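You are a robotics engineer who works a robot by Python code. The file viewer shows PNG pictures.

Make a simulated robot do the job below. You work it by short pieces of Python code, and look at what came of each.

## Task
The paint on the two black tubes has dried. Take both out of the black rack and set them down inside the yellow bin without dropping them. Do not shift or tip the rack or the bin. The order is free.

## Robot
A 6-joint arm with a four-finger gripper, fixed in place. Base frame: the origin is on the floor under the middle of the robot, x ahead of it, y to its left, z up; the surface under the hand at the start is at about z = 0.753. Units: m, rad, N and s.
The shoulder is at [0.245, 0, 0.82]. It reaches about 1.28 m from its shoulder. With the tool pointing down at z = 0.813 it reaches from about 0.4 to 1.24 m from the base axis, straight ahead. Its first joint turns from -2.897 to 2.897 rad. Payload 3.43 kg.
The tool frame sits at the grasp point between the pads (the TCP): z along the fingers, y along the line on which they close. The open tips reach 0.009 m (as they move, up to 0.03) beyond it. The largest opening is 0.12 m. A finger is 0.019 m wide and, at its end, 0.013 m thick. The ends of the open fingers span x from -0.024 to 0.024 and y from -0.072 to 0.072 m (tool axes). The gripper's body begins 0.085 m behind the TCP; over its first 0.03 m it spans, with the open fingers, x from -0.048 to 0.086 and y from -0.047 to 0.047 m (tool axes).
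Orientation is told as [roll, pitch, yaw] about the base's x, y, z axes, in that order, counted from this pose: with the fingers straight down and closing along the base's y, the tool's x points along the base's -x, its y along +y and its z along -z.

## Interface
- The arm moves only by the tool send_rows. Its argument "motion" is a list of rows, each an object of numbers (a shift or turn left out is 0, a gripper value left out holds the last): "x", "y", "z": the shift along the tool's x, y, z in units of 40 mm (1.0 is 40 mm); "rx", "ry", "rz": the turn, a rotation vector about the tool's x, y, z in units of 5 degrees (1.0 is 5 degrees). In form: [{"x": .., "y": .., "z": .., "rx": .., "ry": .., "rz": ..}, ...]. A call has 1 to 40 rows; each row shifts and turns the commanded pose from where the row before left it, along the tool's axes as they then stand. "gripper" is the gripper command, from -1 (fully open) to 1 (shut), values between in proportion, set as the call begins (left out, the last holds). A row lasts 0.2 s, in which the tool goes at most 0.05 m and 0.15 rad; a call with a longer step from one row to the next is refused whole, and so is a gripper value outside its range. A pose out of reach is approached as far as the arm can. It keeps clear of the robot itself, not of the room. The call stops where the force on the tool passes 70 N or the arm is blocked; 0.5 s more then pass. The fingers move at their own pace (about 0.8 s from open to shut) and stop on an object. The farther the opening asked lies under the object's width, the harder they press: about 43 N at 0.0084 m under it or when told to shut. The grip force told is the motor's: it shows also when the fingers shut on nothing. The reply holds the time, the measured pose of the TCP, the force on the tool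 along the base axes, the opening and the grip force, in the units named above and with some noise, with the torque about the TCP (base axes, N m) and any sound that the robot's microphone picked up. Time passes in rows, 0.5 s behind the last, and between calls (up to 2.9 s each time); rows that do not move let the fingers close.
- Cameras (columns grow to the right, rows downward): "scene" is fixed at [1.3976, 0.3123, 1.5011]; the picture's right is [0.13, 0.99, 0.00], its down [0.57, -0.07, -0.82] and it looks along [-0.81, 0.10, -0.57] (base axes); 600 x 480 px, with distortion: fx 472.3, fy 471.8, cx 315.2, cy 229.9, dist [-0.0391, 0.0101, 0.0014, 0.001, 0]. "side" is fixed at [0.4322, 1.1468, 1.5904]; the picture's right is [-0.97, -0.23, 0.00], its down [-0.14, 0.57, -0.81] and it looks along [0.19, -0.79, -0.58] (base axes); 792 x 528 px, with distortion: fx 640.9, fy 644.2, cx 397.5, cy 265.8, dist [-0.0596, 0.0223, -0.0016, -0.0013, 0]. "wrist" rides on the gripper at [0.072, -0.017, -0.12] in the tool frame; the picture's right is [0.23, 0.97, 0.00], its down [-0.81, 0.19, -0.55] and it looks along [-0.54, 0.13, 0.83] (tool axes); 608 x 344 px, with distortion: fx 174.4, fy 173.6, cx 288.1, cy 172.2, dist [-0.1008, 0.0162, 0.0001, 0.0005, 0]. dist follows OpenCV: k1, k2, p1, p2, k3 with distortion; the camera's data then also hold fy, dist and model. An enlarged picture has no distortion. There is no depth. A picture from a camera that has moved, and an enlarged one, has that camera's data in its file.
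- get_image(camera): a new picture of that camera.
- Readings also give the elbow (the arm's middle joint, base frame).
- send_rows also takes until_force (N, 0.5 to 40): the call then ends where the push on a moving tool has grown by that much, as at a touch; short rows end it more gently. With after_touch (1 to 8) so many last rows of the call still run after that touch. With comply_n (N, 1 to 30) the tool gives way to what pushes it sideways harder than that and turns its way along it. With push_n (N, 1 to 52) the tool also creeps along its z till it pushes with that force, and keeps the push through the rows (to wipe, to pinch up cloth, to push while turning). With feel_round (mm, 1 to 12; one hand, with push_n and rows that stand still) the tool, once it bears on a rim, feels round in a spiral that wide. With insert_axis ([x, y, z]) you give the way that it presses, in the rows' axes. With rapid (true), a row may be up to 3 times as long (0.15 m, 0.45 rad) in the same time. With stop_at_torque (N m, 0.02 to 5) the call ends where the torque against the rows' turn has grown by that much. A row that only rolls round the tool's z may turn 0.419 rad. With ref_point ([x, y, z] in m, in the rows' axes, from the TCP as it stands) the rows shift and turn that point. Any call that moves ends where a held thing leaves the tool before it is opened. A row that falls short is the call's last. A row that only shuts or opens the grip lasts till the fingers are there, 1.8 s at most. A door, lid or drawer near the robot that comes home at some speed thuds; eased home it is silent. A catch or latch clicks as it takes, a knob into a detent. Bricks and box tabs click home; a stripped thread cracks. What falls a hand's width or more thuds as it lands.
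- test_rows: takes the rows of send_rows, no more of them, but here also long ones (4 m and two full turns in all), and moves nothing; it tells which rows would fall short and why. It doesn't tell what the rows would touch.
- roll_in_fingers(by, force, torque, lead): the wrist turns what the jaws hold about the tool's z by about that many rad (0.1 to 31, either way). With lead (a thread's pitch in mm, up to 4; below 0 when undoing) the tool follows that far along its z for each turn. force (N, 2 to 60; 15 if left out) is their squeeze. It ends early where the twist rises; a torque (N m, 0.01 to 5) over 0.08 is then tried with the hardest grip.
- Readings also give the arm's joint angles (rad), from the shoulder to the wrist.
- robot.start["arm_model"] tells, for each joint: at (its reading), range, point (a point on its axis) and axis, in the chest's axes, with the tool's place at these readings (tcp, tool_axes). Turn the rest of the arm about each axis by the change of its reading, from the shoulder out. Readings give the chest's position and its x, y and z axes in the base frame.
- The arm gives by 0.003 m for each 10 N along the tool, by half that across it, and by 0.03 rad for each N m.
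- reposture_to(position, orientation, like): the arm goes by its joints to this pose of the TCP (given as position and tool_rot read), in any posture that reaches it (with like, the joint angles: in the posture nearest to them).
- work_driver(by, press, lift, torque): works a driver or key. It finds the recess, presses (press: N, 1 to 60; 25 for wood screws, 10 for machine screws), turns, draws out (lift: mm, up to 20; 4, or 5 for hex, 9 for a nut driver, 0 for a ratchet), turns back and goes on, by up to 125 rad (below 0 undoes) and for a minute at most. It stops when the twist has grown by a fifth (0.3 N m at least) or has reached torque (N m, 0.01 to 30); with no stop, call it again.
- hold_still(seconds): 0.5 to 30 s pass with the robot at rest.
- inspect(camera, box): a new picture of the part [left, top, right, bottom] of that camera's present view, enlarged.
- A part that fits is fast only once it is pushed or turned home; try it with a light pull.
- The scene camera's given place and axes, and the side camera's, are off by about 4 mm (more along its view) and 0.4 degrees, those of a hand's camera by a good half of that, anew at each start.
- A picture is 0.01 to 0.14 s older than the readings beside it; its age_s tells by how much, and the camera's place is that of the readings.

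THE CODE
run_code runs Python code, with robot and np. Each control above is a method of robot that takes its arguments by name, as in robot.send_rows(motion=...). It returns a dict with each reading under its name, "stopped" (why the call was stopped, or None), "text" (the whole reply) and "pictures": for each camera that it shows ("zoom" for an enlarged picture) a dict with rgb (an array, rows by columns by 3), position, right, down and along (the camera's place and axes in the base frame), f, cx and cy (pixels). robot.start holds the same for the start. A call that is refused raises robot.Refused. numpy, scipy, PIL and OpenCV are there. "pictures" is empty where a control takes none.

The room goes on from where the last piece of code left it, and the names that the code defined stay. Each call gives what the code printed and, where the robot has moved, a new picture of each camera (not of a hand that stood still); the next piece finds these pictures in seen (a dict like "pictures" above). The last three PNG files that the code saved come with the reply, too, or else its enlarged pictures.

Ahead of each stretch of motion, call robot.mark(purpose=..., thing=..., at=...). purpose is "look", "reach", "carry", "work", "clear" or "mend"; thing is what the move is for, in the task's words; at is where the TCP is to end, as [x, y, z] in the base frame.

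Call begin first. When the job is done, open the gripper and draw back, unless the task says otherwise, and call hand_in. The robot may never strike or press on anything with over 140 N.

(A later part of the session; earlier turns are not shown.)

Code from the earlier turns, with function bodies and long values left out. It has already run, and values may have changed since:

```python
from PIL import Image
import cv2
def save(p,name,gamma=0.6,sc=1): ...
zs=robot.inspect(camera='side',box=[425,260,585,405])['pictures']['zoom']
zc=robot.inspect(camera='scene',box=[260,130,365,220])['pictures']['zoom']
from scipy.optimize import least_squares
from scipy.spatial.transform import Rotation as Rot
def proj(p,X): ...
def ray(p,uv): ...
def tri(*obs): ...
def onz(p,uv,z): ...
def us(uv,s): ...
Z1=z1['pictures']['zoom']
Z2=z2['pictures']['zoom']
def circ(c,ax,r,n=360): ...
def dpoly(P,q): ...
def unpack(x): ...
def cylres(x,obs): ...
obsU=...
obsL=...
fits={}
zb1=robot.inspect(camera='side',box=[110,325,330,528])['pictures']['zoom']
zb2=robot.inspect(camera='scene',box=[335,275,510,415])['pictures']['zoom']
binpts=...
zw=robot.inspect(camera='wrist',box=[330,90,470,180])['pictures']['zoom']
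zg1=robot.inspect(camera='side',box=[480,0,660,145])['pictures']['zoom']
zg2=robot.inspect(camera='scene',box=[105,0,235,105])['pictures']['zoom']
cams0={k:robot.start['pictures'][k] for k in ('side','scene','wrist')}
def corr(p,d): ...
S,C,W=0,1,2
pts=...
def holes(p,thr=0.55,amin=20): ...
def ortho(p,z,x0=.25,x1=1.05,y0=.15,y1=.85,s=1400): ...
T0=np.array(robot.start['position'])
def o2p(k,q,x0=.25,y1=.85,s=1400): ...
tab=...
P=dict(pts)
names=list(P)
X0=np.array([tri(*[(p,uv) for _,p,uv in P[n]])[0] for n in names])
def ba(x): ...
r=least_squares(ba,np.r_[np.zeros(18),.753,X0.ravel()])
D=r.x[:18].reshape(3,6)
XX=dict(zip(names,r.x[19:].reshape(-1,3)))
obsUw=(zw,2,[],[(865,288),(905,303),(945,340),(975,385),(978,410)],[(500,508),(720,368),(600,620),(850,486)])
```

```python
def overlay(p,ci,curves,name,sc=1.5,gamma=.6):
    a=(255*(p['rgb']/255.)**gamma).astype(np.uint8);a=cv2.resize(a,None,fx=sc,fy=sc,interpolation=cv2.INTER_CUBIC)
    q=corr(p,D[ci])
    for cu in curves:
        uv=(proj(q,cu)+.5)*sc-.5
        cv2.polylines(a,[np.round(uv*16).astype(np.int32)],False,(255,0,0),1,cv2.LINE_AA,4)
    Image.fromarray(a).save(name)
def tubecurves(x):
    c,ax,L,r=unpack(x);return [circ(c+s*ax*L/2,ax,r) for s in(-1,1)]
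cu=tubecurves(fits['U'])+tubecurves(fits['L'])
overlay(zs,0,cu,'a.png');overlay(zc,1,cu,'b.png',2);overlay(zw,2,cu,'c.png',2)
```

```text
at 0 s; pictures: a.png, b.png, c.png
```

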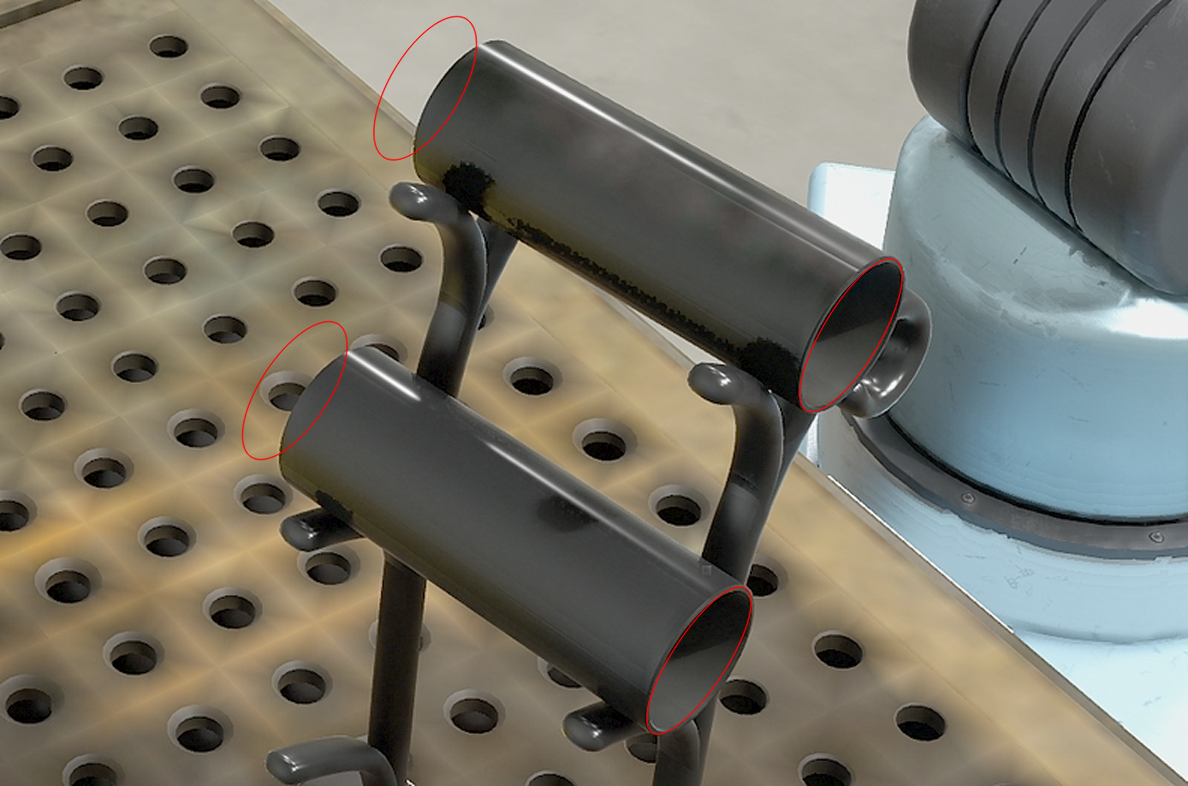

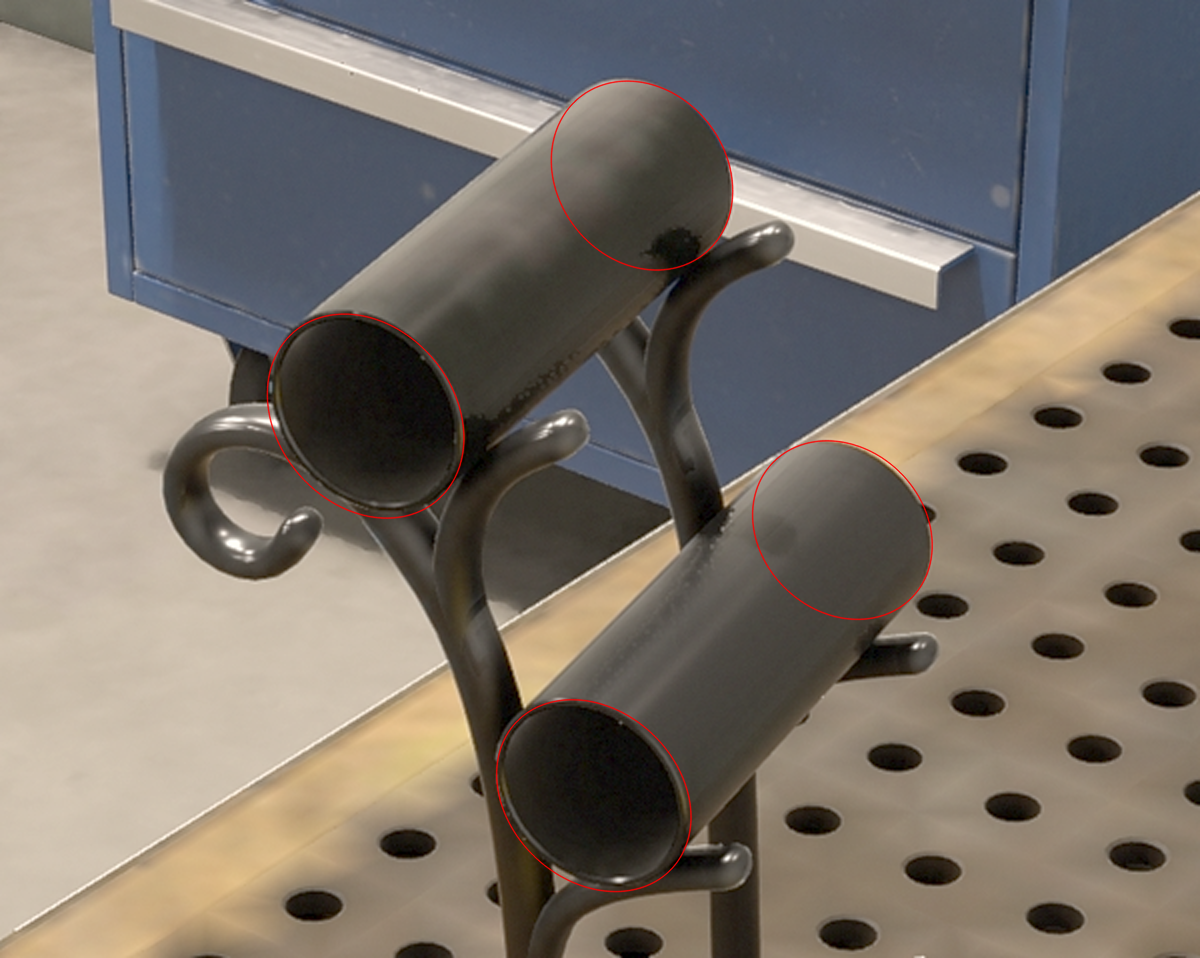

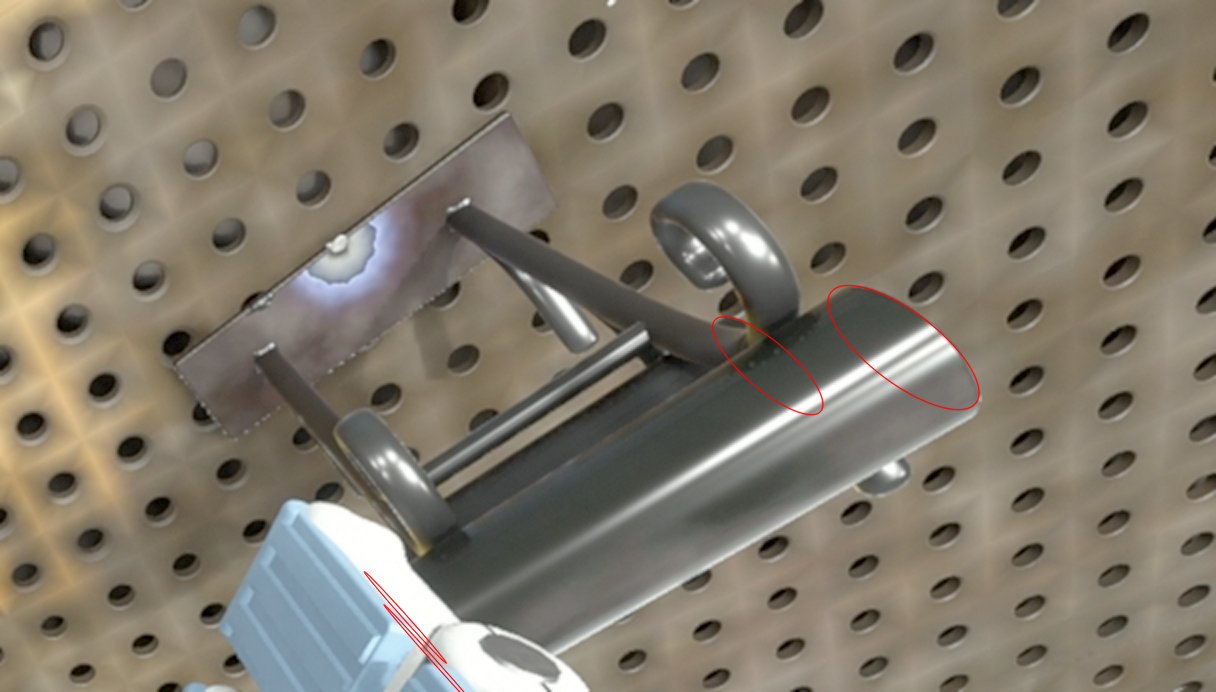

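```python
for n,o in(('U',obsU+[obsUw]),('L',obsL)):
    oo=[(corr(e[0],D[i]),)+e[1:] for i,e in enumerate(o)]
    x=fits[n].copy();x[:3]+=[-.005,.002,-.003];x[3]=2.56;x[4]=.127;x[6]=0
    rr=least_squares(cylres,x,args=(oo,),x_scale=[.01,.01,.01,.1,.01,.01,.1])
    fits[n]=rr.x;print(n,rr.x,np.sqrt(np.mean(rr.fun**2)))
ang=2.56
ax=np.array([np.cos(ang),np.sin(ang),0]);nf=np.array([np.sin(ang),-np.cos(ang),0]) # front normal
Z1c,Z2c,zwc,zsc,zcc=corr(Z1,D[0]),corr(Z2,D[1]),corr(zw,D[2]),corr(zs,D[0]),corr(zc,D[1])
pA=tri((Z1c,(298,362)),(Z2c,(279,404)))[0];pB=tri((Z1c,(401,439)),(Z2c,(330,344)))[0]
O=(pA+pB)/2;O[2]=0
def rk(X): X=np.array(X)-O;return np.array([X@ax,X@nf,X[2]])
print(O,ax,nf)
for n in ('topA','topB','midA','midB','pl1','pl2','pl3','pl4'): print(n,rk(XX[n]))
for n in 'UL': print(n,rk(fits[n][:3]))
def onplane(p,uv,s):
    d=ray(p,uv);t=(s-(p['position']-O)@ax)/(d@ax);return p['position']+t*d
print('crossbar',[rk(onplane(zwc,us((645,336),2),s)) for s in(.044,.05,.055)])
for q in [(300,525),(250,560),(185,490),(250,425),(400,545),(470,630),(500,720),(525,880),(545,930),(600,895),(680,872)]:
    print(q,rk(onplane(zcc,us(q,2),-.05)))
zw2=robot.inspect(camera='wrist',box=[365,105,440,155])['pictures']['zoom']
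zc2=robot.inspect(camera='scene',box=[285,185,365,260])['pictures']['zoom']
zs2=robot.inspect(camera='side',box=[10,215,170,400])['pictures']['zoom']
save(zw2,'a.png',.6,2);save(zc2,'b.png',.5,2);save(zs2,'c.png',.8,1.5)
```

```text
U [0.4323 0.4071 1.0188 2.5558 0.1284 0.0221 0.0007] 0.5543512279279871
L [ 0.4575  0.4504  0.939   2.5563  0.1282  0.0224 -0.    ] 0.39786507682751343
[0.4441 0.4365 0.    ] [-0.8356  0.5494  0.    ] [0.5494 0.8356 0.    ]
topA [-0.0568  0.008   1.0173]
topB [0.0437 0.0079 1.017 ]
midA [-0.0545  0.0455  0.9211]
midB [0.0458 0.0453 0.9211]
pl1 [-0.0856  0.0284  0.7607]
pl2 [0.0853 0.0291 0.7602]
pl3 [ 0.0856 -0.0257  0.7611]
pl4 [-0.0869 -0.0247  0.7621]
U [-0.0063 -0.0311  1.0188]
L [-0.0035  0.019   0.939 ]
crossbar [array([0.044 , 0.0045, 0.9082]), array([0.05  , 0.0191, 0.8896]), array([0.055 , 0.0312, 0.8742])]
(300, 525) [-0.05   -0.0603  0.9748]
(250, 560) [-0.05   -0.0732  0.9629]
(185, 490) [-0.05   -0.0889  0.9763]
(250, 425) [-0.05   -0.0718  0.9962]
(400, 545) [-0.05   -0.0358  0.9761]
(470, 630) [-0.05   -0.0191  0.9596]
(500, 720) [-0.05   -0.0121  0.939 ]
(525, 880) [-0.05   -0.0062  0.8994]
(545, 930) [-0.05   -0.0013  0.8877]
(600, 895) [-0.05    0.0123  0.901 ]
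(680, 872) [-0.05    0.0316  0.9126]
at 0 s; pictures: a.png, b.png, c.png
```

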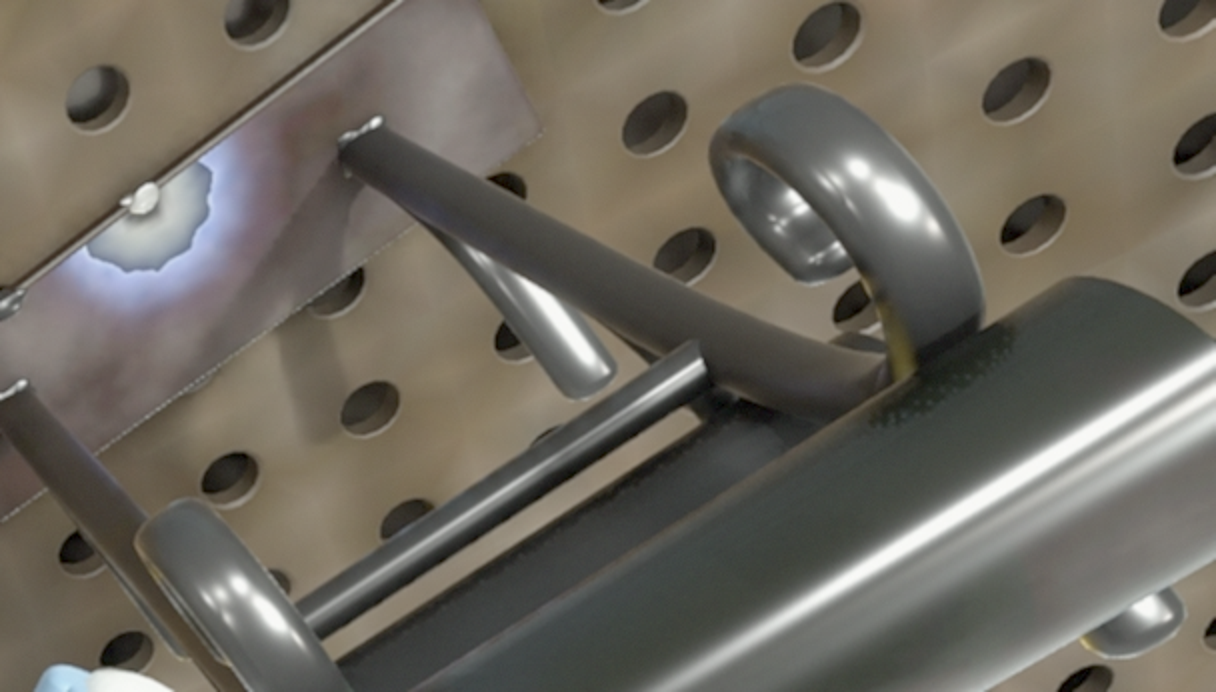

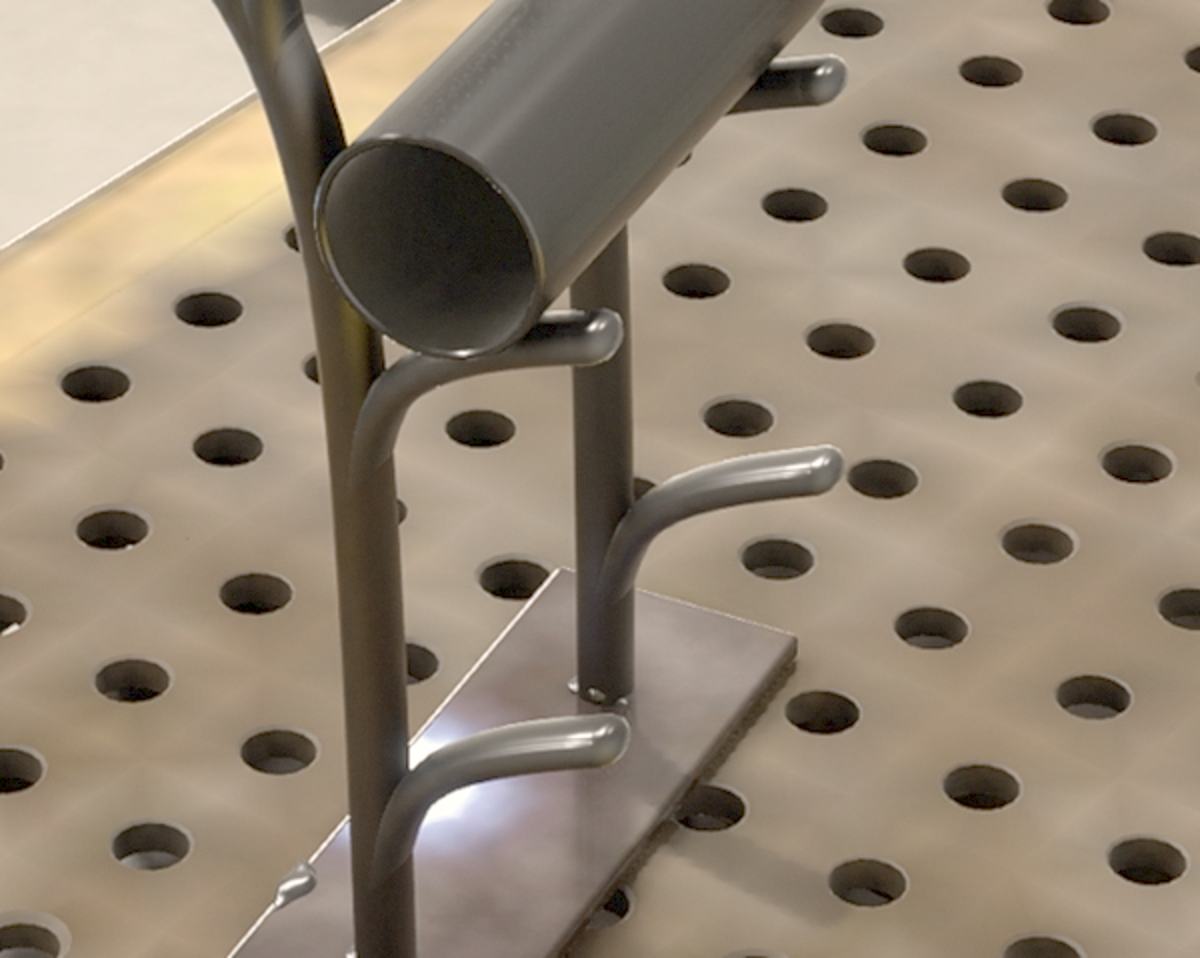

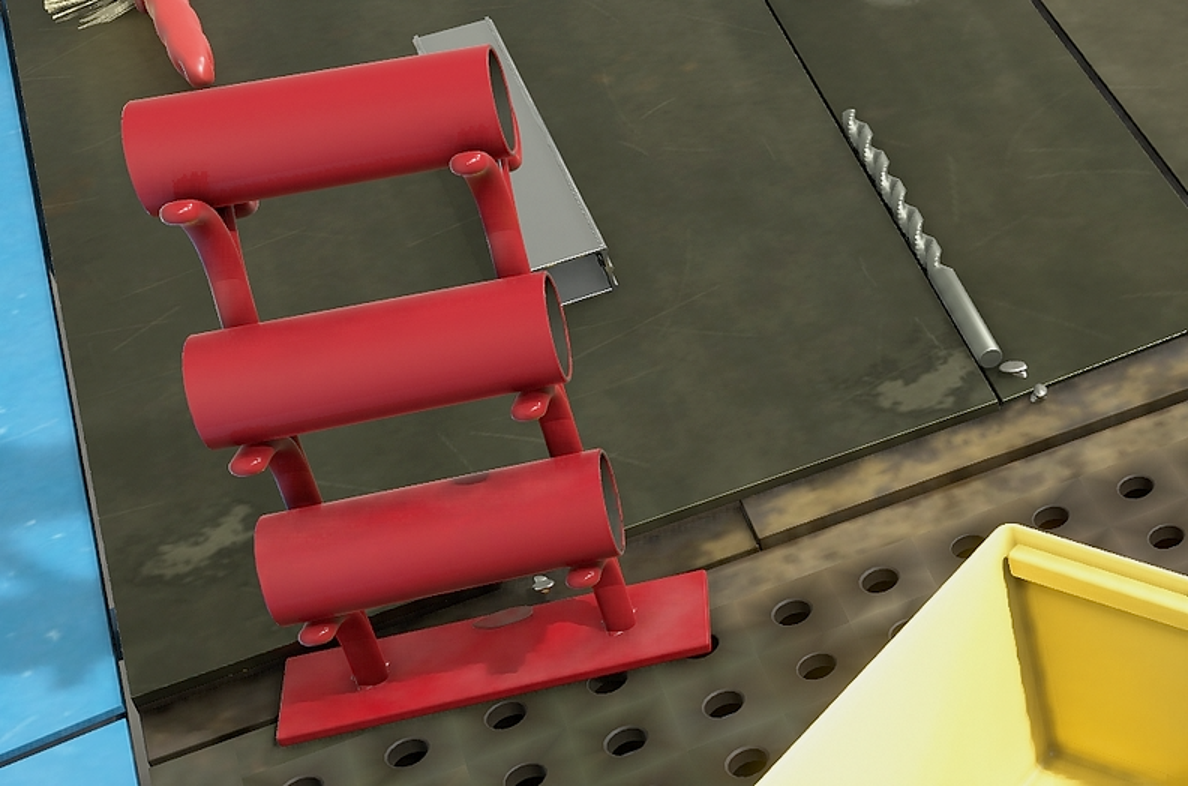

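```python
b1,b2=corr(zb1,D[0]),corr(zb2,D[1])
bang=np.arctan2(*( (XX['b_front_near']+XX['b_front_far']-XX['b_back_near']-XX['b_back_far'])[[1,0]]))
bl=np.array([np.cos(bang),np.sin(bang),0]);bw=np.array([np.sin(bang),-np.cos(bang),0])
BO=np.mean([XX[k] for k in XX if k.startswith('b_')],0);zr=BO[2];BO[2]=0
def bk(X): X=np.array(X)-BO;return np.array([X@bw,X@bl,X[2]])
print(np.degrees(bang),BO,zr)
def orthob(p,z,s=3500):
    us_,vs=np.meshgrid(np.arange(-.1,.1,1/s),np.arange(.14,-.14,-1/s))
    X=BO+us_.ravel()[:,None]*bw+vs.ravel()[:,None]*bl+[0,0,z]
    uv=proj(p,X).astype(np.float32)
    im=cv2.remap(p['rgb'],uv[:,0].reshape(us_.shape),uv[:,1].reshape(us_.shape),cv2.INTER_CUBIC)
    for u in(-.07,0,.07):
        for v in np.arange(-.12,.121,.02):
            cv2.drawMarker(im,(int(round((u+.1)*s)),int(round((.14-v)*s))),(255,0,0),cv2.MARKER_CROSS,7)
    return im
Image.fromarray(np.hstack([orthob(b1,zr),orthob(b2,zr)])).save('a.png')
Image.fromarray(np.hstack([orthob(b1,.757),orthob(b2,.757)])).save('b.png')
zw2c=corr(zw2,D[2])
for q in [(690,362),(320,612)]:
    d=ray(zw2c,us(q,2))
    for n_ in(-.012,-.008,-.004):
        t=(n_-(zw2c['position']-O)@nf)/(d@nf);print(rk(zw2c['position']+t*d))
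```

```text
81.15307143197397 [0.8337 0.5718 0.    ] 0.8795400582582583
[ 0.037  -0.012   0.9263]
[ 0.0386 -0.008   0.9212]
[ 0.0403 -0.004   0.9161]
[-0.039  -0.012   0.9281]
[-0.0383 -0.008   0.923 ]
[-0.0377 -0.004   0.9179]
at 0 s; pictures: a.png, b.png
```

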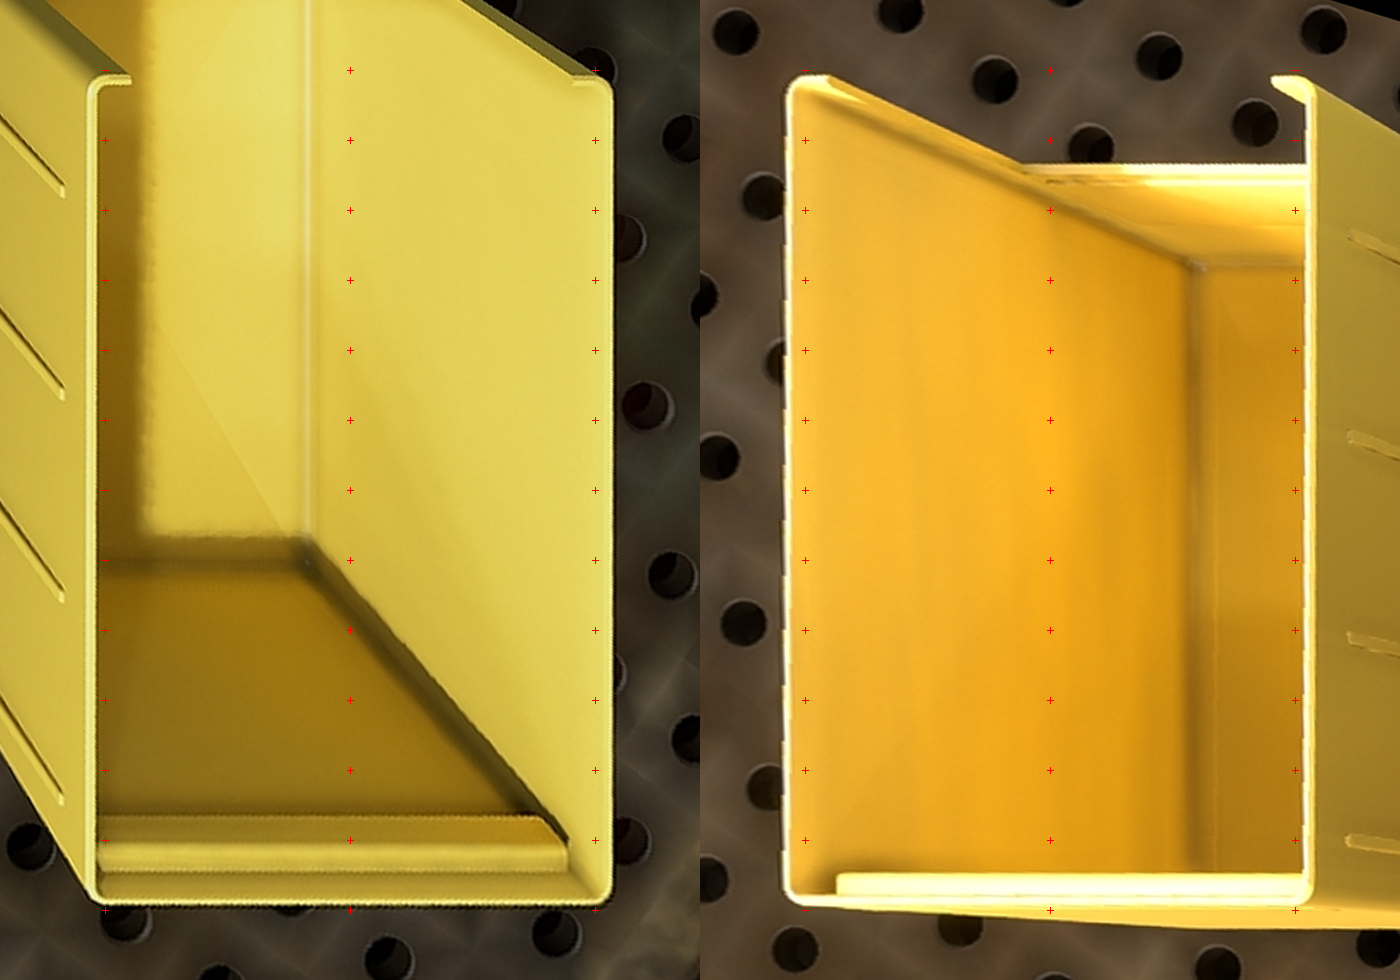

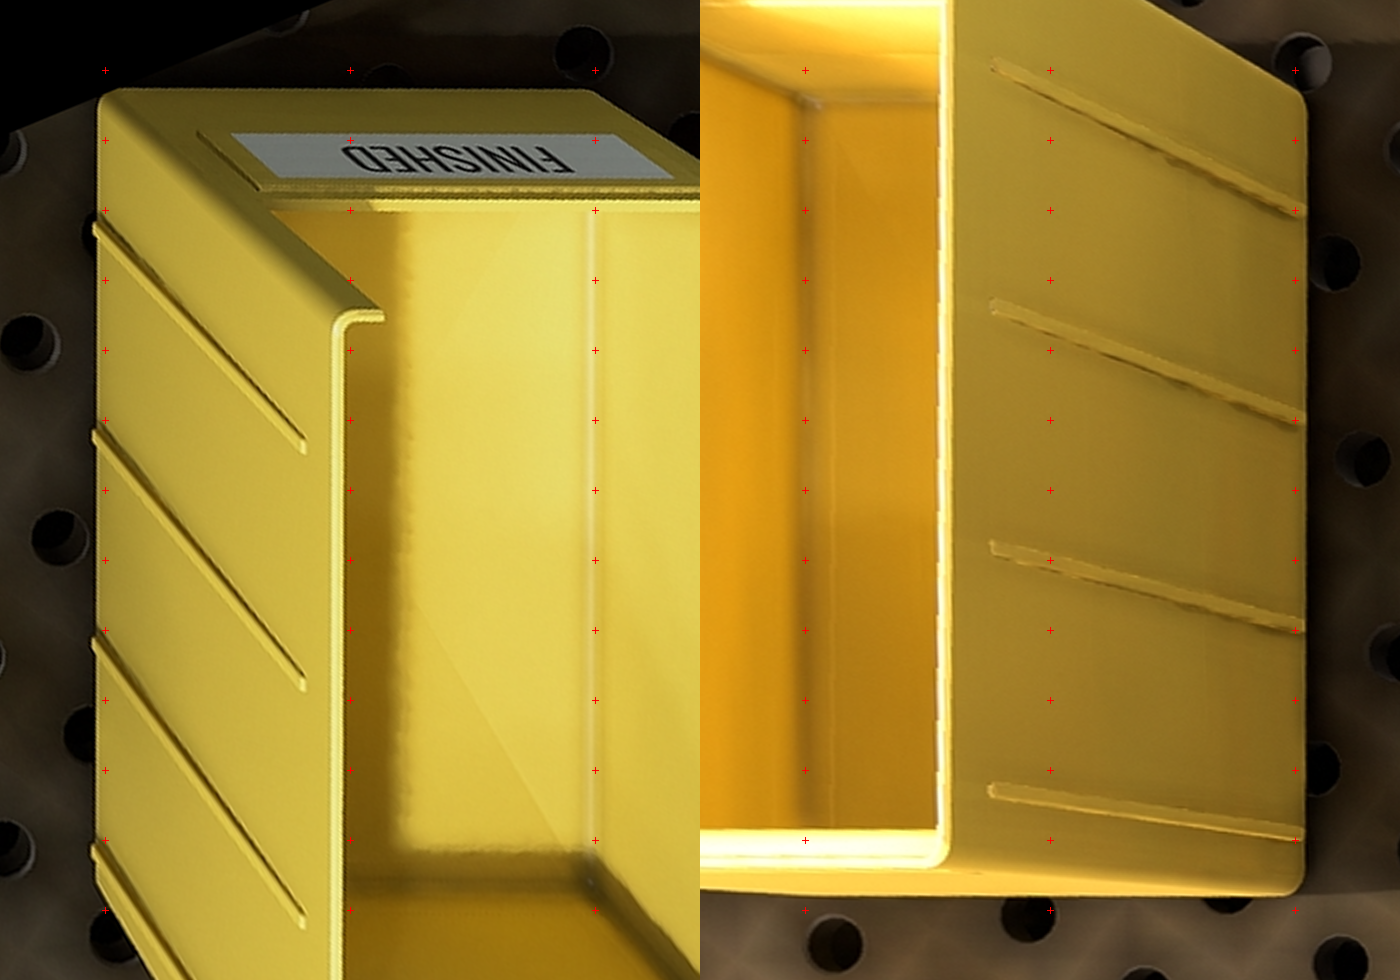

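```python
from scipy.spatial.transform import Slerp
R0=np.diag([-1.,1,-1])
def Rof(rpy): return Rot.from_euler('xyz',rpy).as_matrix()@R0
cmd={'p':np.array(robot.start['position'],float),'R':Rof([0,0,0])}
def bez(Pts,n=400):
    from math import comb
    Pts=np.array(Pts);k=len(Pts)-1;t=np.linspace(0,1,n)[:,None]
    return sum(comb(k,i)*t**i*(1-t)**(k-i)*Pts[i] for i in range(k+1))
def plan(p0,Ra,ctrl,Rb,n,rwin=(0,1)):
    cv=bez([p0]+list(ctrl));s=np.r_[0,np.cumsum(np.linalg.norm(np.diff(cv,axis=0),axis=1))];s/=s[-1]
    sl=Slerp([0,1],Rot.from_matrix([Ra,Rb]));out=[]
    for i in range(1,n+1):
        u=.5-.5*np.cos(np.pi*i/n)
        w=np.clip((u-rwin[0])/(rwin[1]-rwin[0]),0,1)
        if rwin!=(0,1): w=w*w*(3-2*w)
        out.append((np.array([np.interp(u,s,cv[:,k]) for k in range(3)]),sl(w).as_matrix()))
    return out
def rows(poses,p=None,R=None):
    p=cmd['p'] if p is None else p;R=cmd['R'] if R is None else R;o=[]
    for q,Q in poses:
        d=R.T@(q-p)/.04;w=np.degrees(Rot.from_matrix(R.T@Q).as_rotvec())/5
        o.append(dict(zip(('x','y','z','rx','ry','rz'),map(float,np.r_[d,w]))));p,R=q,Q
    return o
def run(poses,**kw):
    global last
    last=robot.send_rows(motion=rows(poses),**kw)
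    cmd['p'],cmd['R']=poses[-1]
    print(last['text']);print('cmd',cmd['p'],'err',np.array(last['position'])-cmd['p'],Rot.from_matrix(Rof(last['tool_rot'])@cmd['R'].T).as_rotvec())
    return last
def gcmd(w): return 1-w/.06
ang=2.557;ax=np.array([np.cos(ang),np.sin(ang),0]);nf=np.array([np.sin(ang),-np.cos(ang),0]);up=np.array([0,0,1.])
RU=Rof([0,0,ang-np.pi]);RB=Rof([0,0,bang-np.pi/2])
th=np.radians(27);aL=-np.sin(th)*nf-np.cos(th)*up
RL=np.array([ax,np.cross(aL,ax),aL]).T
OFF=.016
gU=fits['U'][:3]+OFF*up;gL=fits['L'][:3]-OFF*aL
pl1=BO+.043*bl+up*(.757+.0222+OFF);pl2=BO-.043*bl+up*(.757+.0222+OFF)
seq=[(gU+.065*up,RU),(gU,RU),(gU+.06*up,RU),(pl1+.15*up,RB),(pl1,RB),(pl1+.15*up,RB),(gL-.07*aL,RL),(gL,RL),(gL-.07*aL,RL),(pl2+.15*up,RB),(pl2,RB),(pl2+.2*up,RB)]
print(robot.test_rows(motion=rows(seq))['text'])
```

```text
every row is in reach
at 0 s; pictures: scene, wrist, side
```

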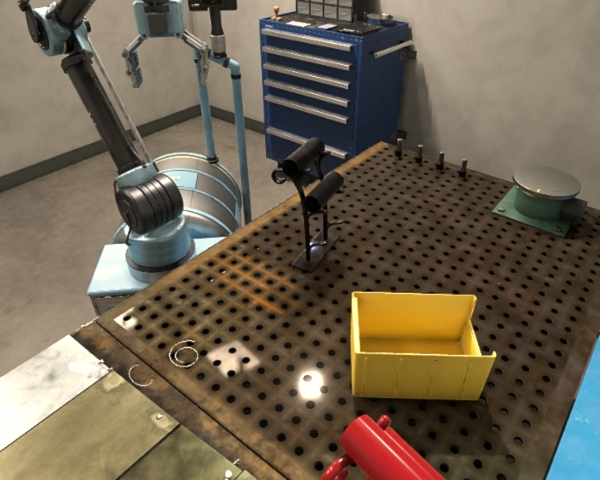

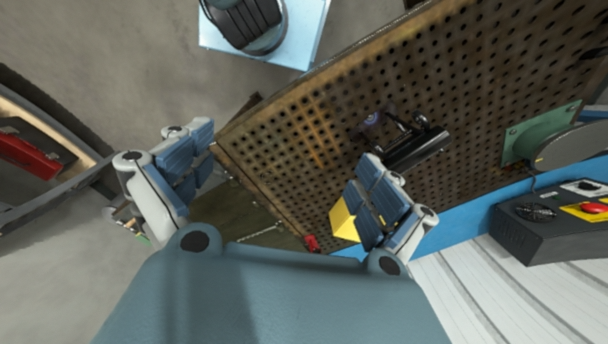

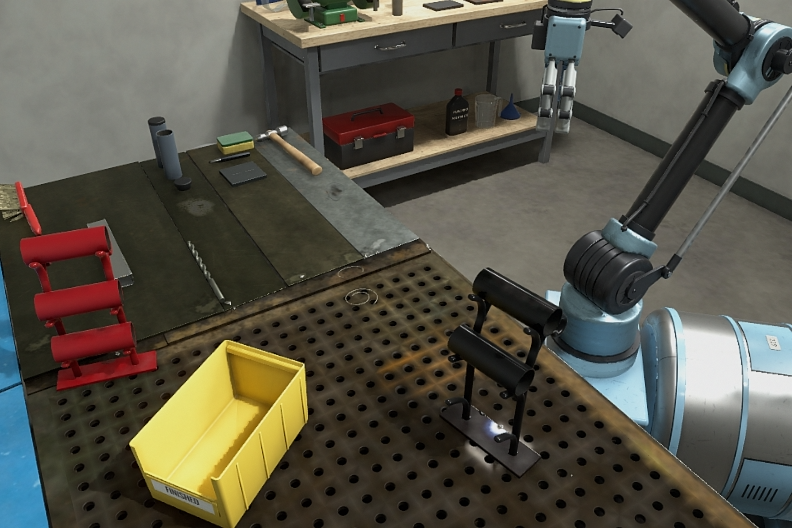

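```python
pre=gU+.055*up
robot.mark(purpose='reach',thing='upper black tube',at=gU.tolist())
run(plan(cmd['p'],cmd['R'],[pre+.09*up,pre],RU,13,(0,.9)),gripper=gcmd(.072))
w1=robot.inspect(camera='wrist',box=[170,60,430,260])['pictures']['zoom']
c1=robot.inspect(camera='scene',box=[250,75,365,195])['pictures']['zoom']
s1=robot.inspect(camera='side',box=[440,180,610,350])['pictures']['zoom']
def tubecurves(x):
    c,a,L,r=unpack(x);return [circ(c+s*a*L/2,a,r) for s in(-1,0,1)]
def handcurves(rd,tip=.027):
    p=np.array(rd['position']);R=Rof(rd['tool_rot']);w=rd['grip_width']/2
    return [p+np.array([[-.024,s*w,0],[-.024,s*w,tip],[.024,s*w,tip],[.024,s*w,0]])@R.T for s in(-1,1)]
cu=tubecurves(fits['U'])+tubecurves(fits['L'])+handcurves(last)
overlay(w1,2,cu,'a.png',2);overlay(c1,1,cu,'b.png',2);overlay(s1,0,cu,'c.png',1.5)
```

```text
time: 3.7
position: [0.4298, 0.4078, 1.0922]
tool_rot: [0.002, 0.002, -0.584]
wrist_force: [-0.1, -0.3, 1.0]
torque: [-0.02, -0.04, 0.01]
grip_width: 0.0714
grip_force: 0.0
joint angles: [-1.18, -0.201, 0.0, 1.497, -0.01, 1.564, 1.765]
elbow: [0.2092, -0.0917, 1.3066]
joints allow a turn about the tool's z of: [1.222, -4.712]
chest position: [0.2557, 0.0007, 0.8157]
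chest axes: [[0.9999, 0.0002, -0.0132], [-0.0002, 1.0, 0.0], [0.0132, 0.0, 0.9999]]
cmd [0.4323 0.4071 1.0898] err [-0.0025  0.0007  0.0024] [0.0028 0.0006 0.0006]
at 4 s; pictures: scene, wrist, side, a.png, b.png, c.png
```

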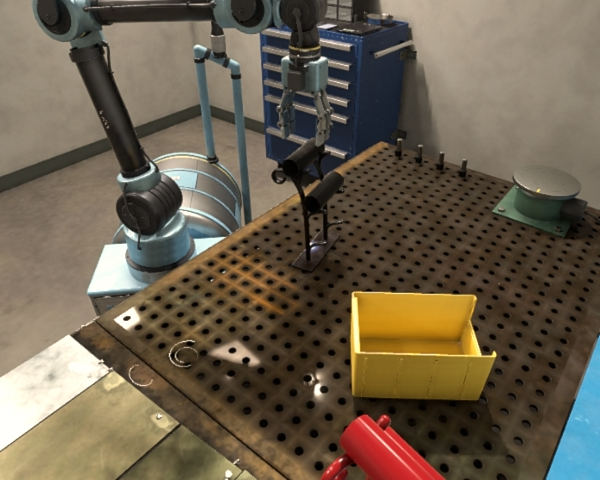

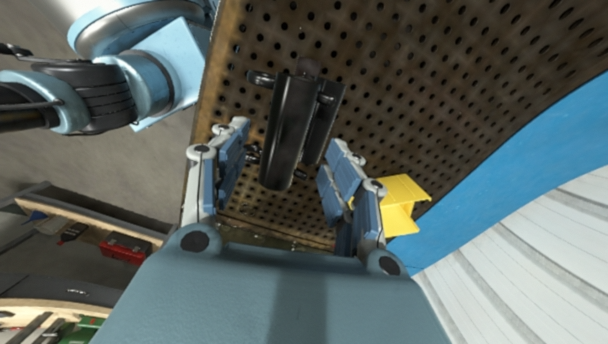

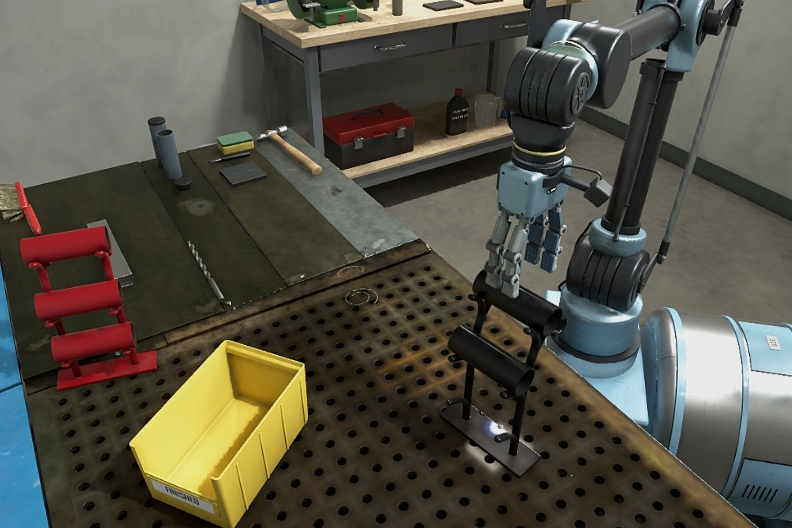

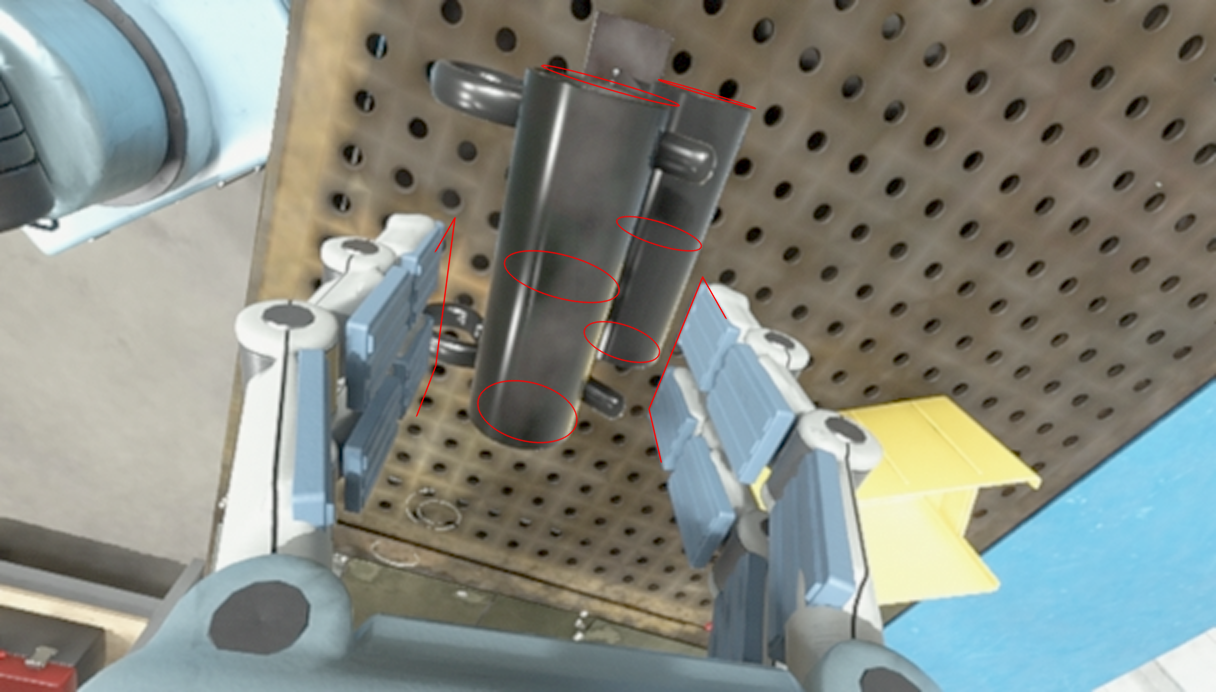

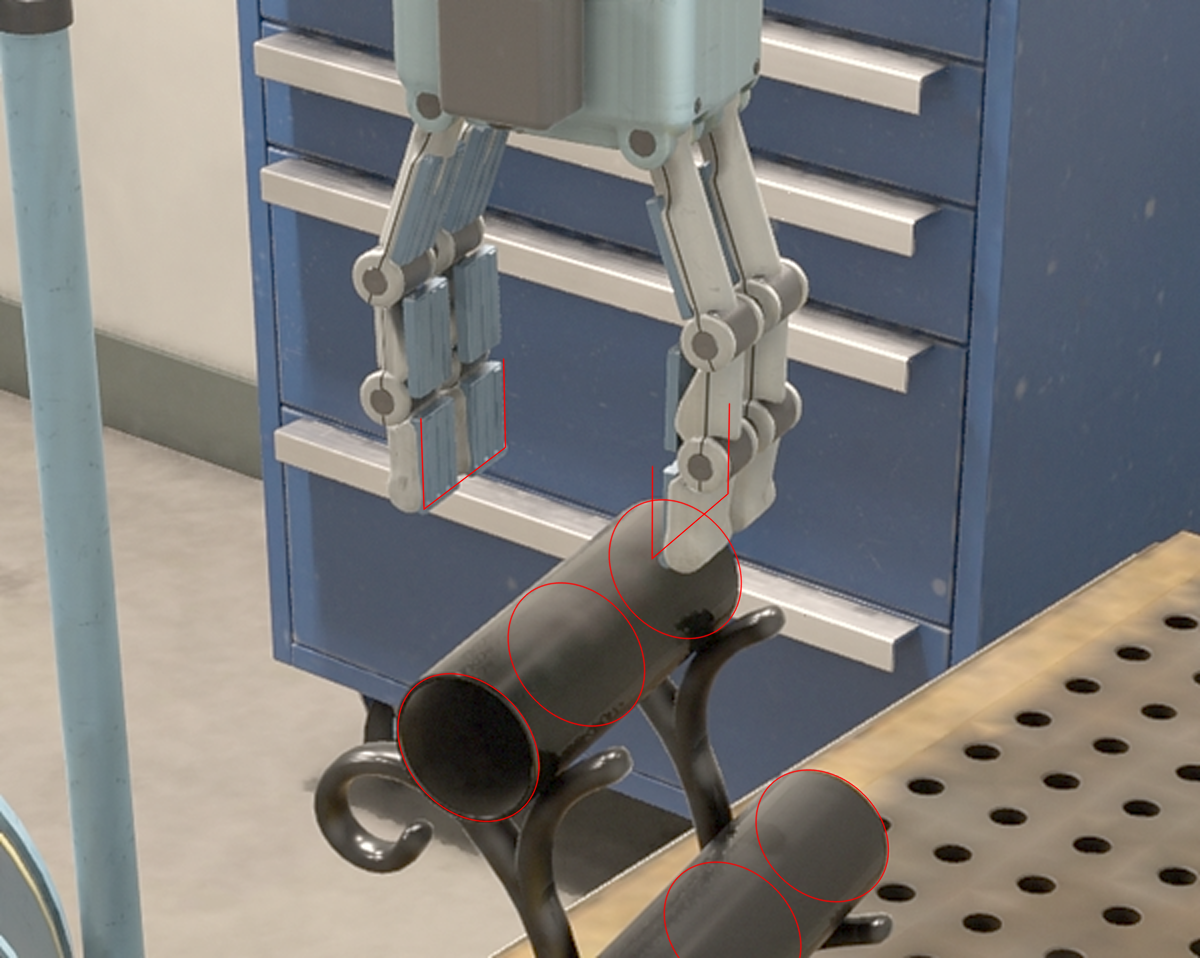

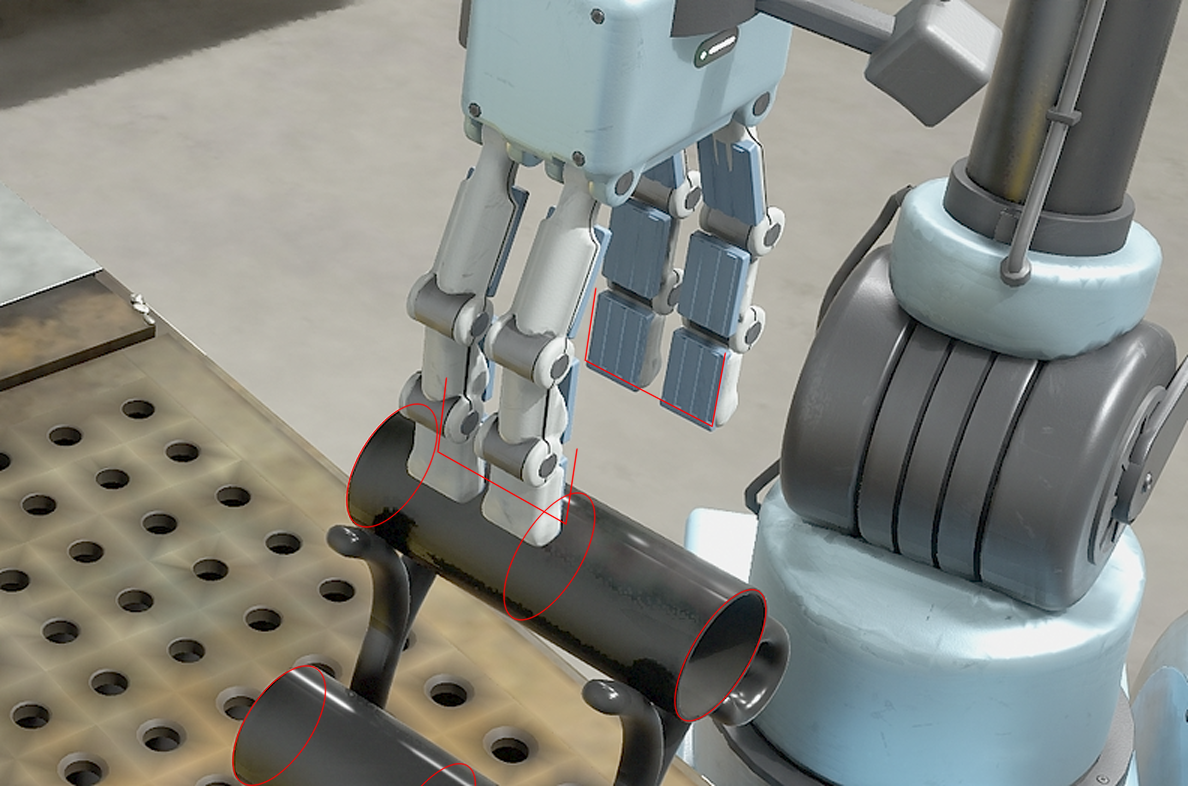

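```python
def meas(n=4):
    rs=[robot.get_image(camera='wrist') for _ in range(n)]
    if 'position' not in rs[0]: return np.array(last['position']),Rof(last['tool_rot'])
    return np.mean([r['position'] for r in rs],0),Rof(np.mean([r['tool_rot'] for r in rs],0))
cmd['p']=meas()[0];print(cmd['p'])
gU2=gU-.001*nf
robot.mark(purpose='reach',thing='upper black tube',at=gU2.tolist())
run(plan(cmd['p'],cmd['R'],[gU2],RU,5))
```

```text
[0.4298 0.4078 1.0922]
time: 5.1
position: [0.4341, 0.4072, 1.0336]
tool_rot: [0.002, 0.002, -0.584]
wrist_force: [0.8, -0.2, -0.4]
torque: [0.01, -0.01, 0.0]
grip_width: 0.0714
grip_force: 0.1
joint angles: [-1.169, -0.202, 0.0, 1.628, -0.01, 1.564, 1.754]
elbow: [0.2083, -0.0905, 1.3102]
joints allow a turn about the tool's z of: [1.222, -4.712]
chest position: [0.2557, 0.0007, 0.8157]
chest axes: [[0.9999, 0.0001, -0.0132], [-0.0001, 1.0, -0.0001], [0.0132, 0.0001, 0.9999]]
cmd [0.4318 0.4062 1.0348] err [ 0.0023  0.001  -0.0012] [0.0028 0.0006 0.0006]
at 5 s; pictures: scene, wrist, side
```

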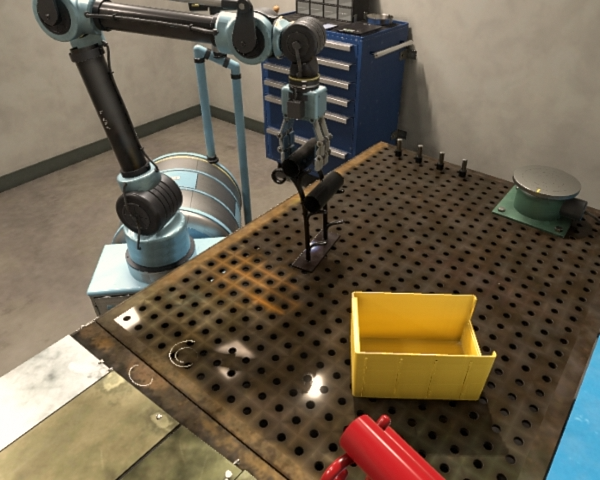

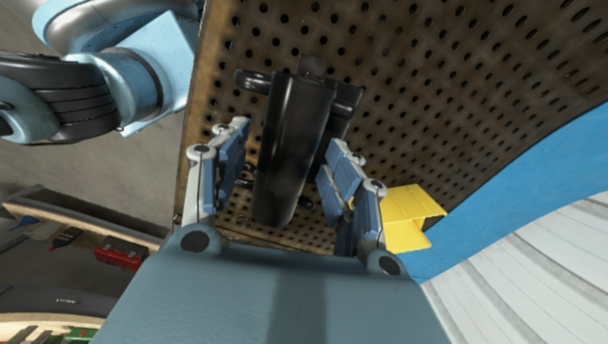

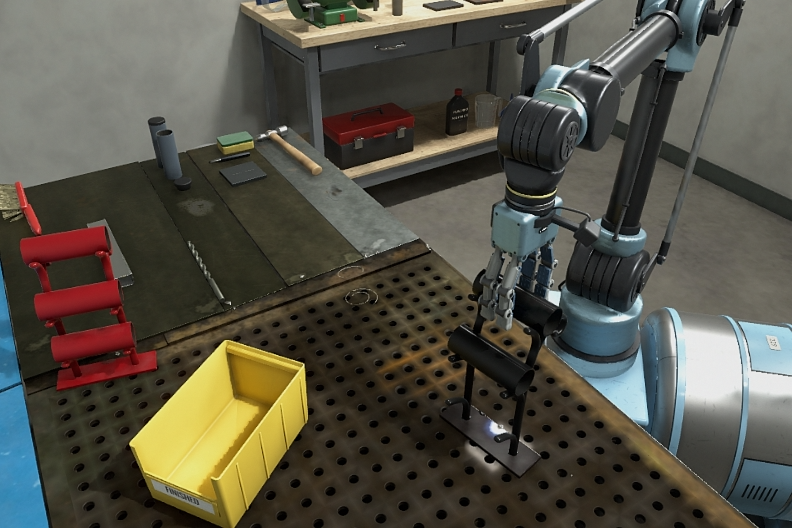

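```python
for i in range(4):
    r_=robot.get_image(camera='wrist');print(r_.keys(),r_['pictures']['wrist']['position'])
w2=robot.inspect(camera='wrist',box=[170,60,430,260])['pictures']['zoom']
c2=robot.inspect(camera='scene',box=[260,110,350,190])['pictures']['zoom']
s2=robot.inspect(camera='side',box=[460,240,590,350])['pictures']['zoom']
cu=tubecurves(fits['U'])+handcurves(last)
overlay(w2,2,cu,'a.png',2);overlay(c2,1,cu,'b.png',2);overlay(s2,0,cu,'c.png',1.5)
```

```text
dict_keys(['stopped', 'text', 'taken', 'pictures']) [0.3648 0.4308 1.1546]
dict_keys(['stopped', 'text', 'taken', 'pictures']) [0.3648 0.4308 1.1546]
dict_keys(['stopped', 'text', 'taken', 'pictures']) [0.3648 0.4308 1.1546]
dict_keys(['stopped', 'text', 'taken', 'pictures']) [0.3648 0.4308 1.1546]
at 5 s; pictures: a.png, b.png, c.png
```

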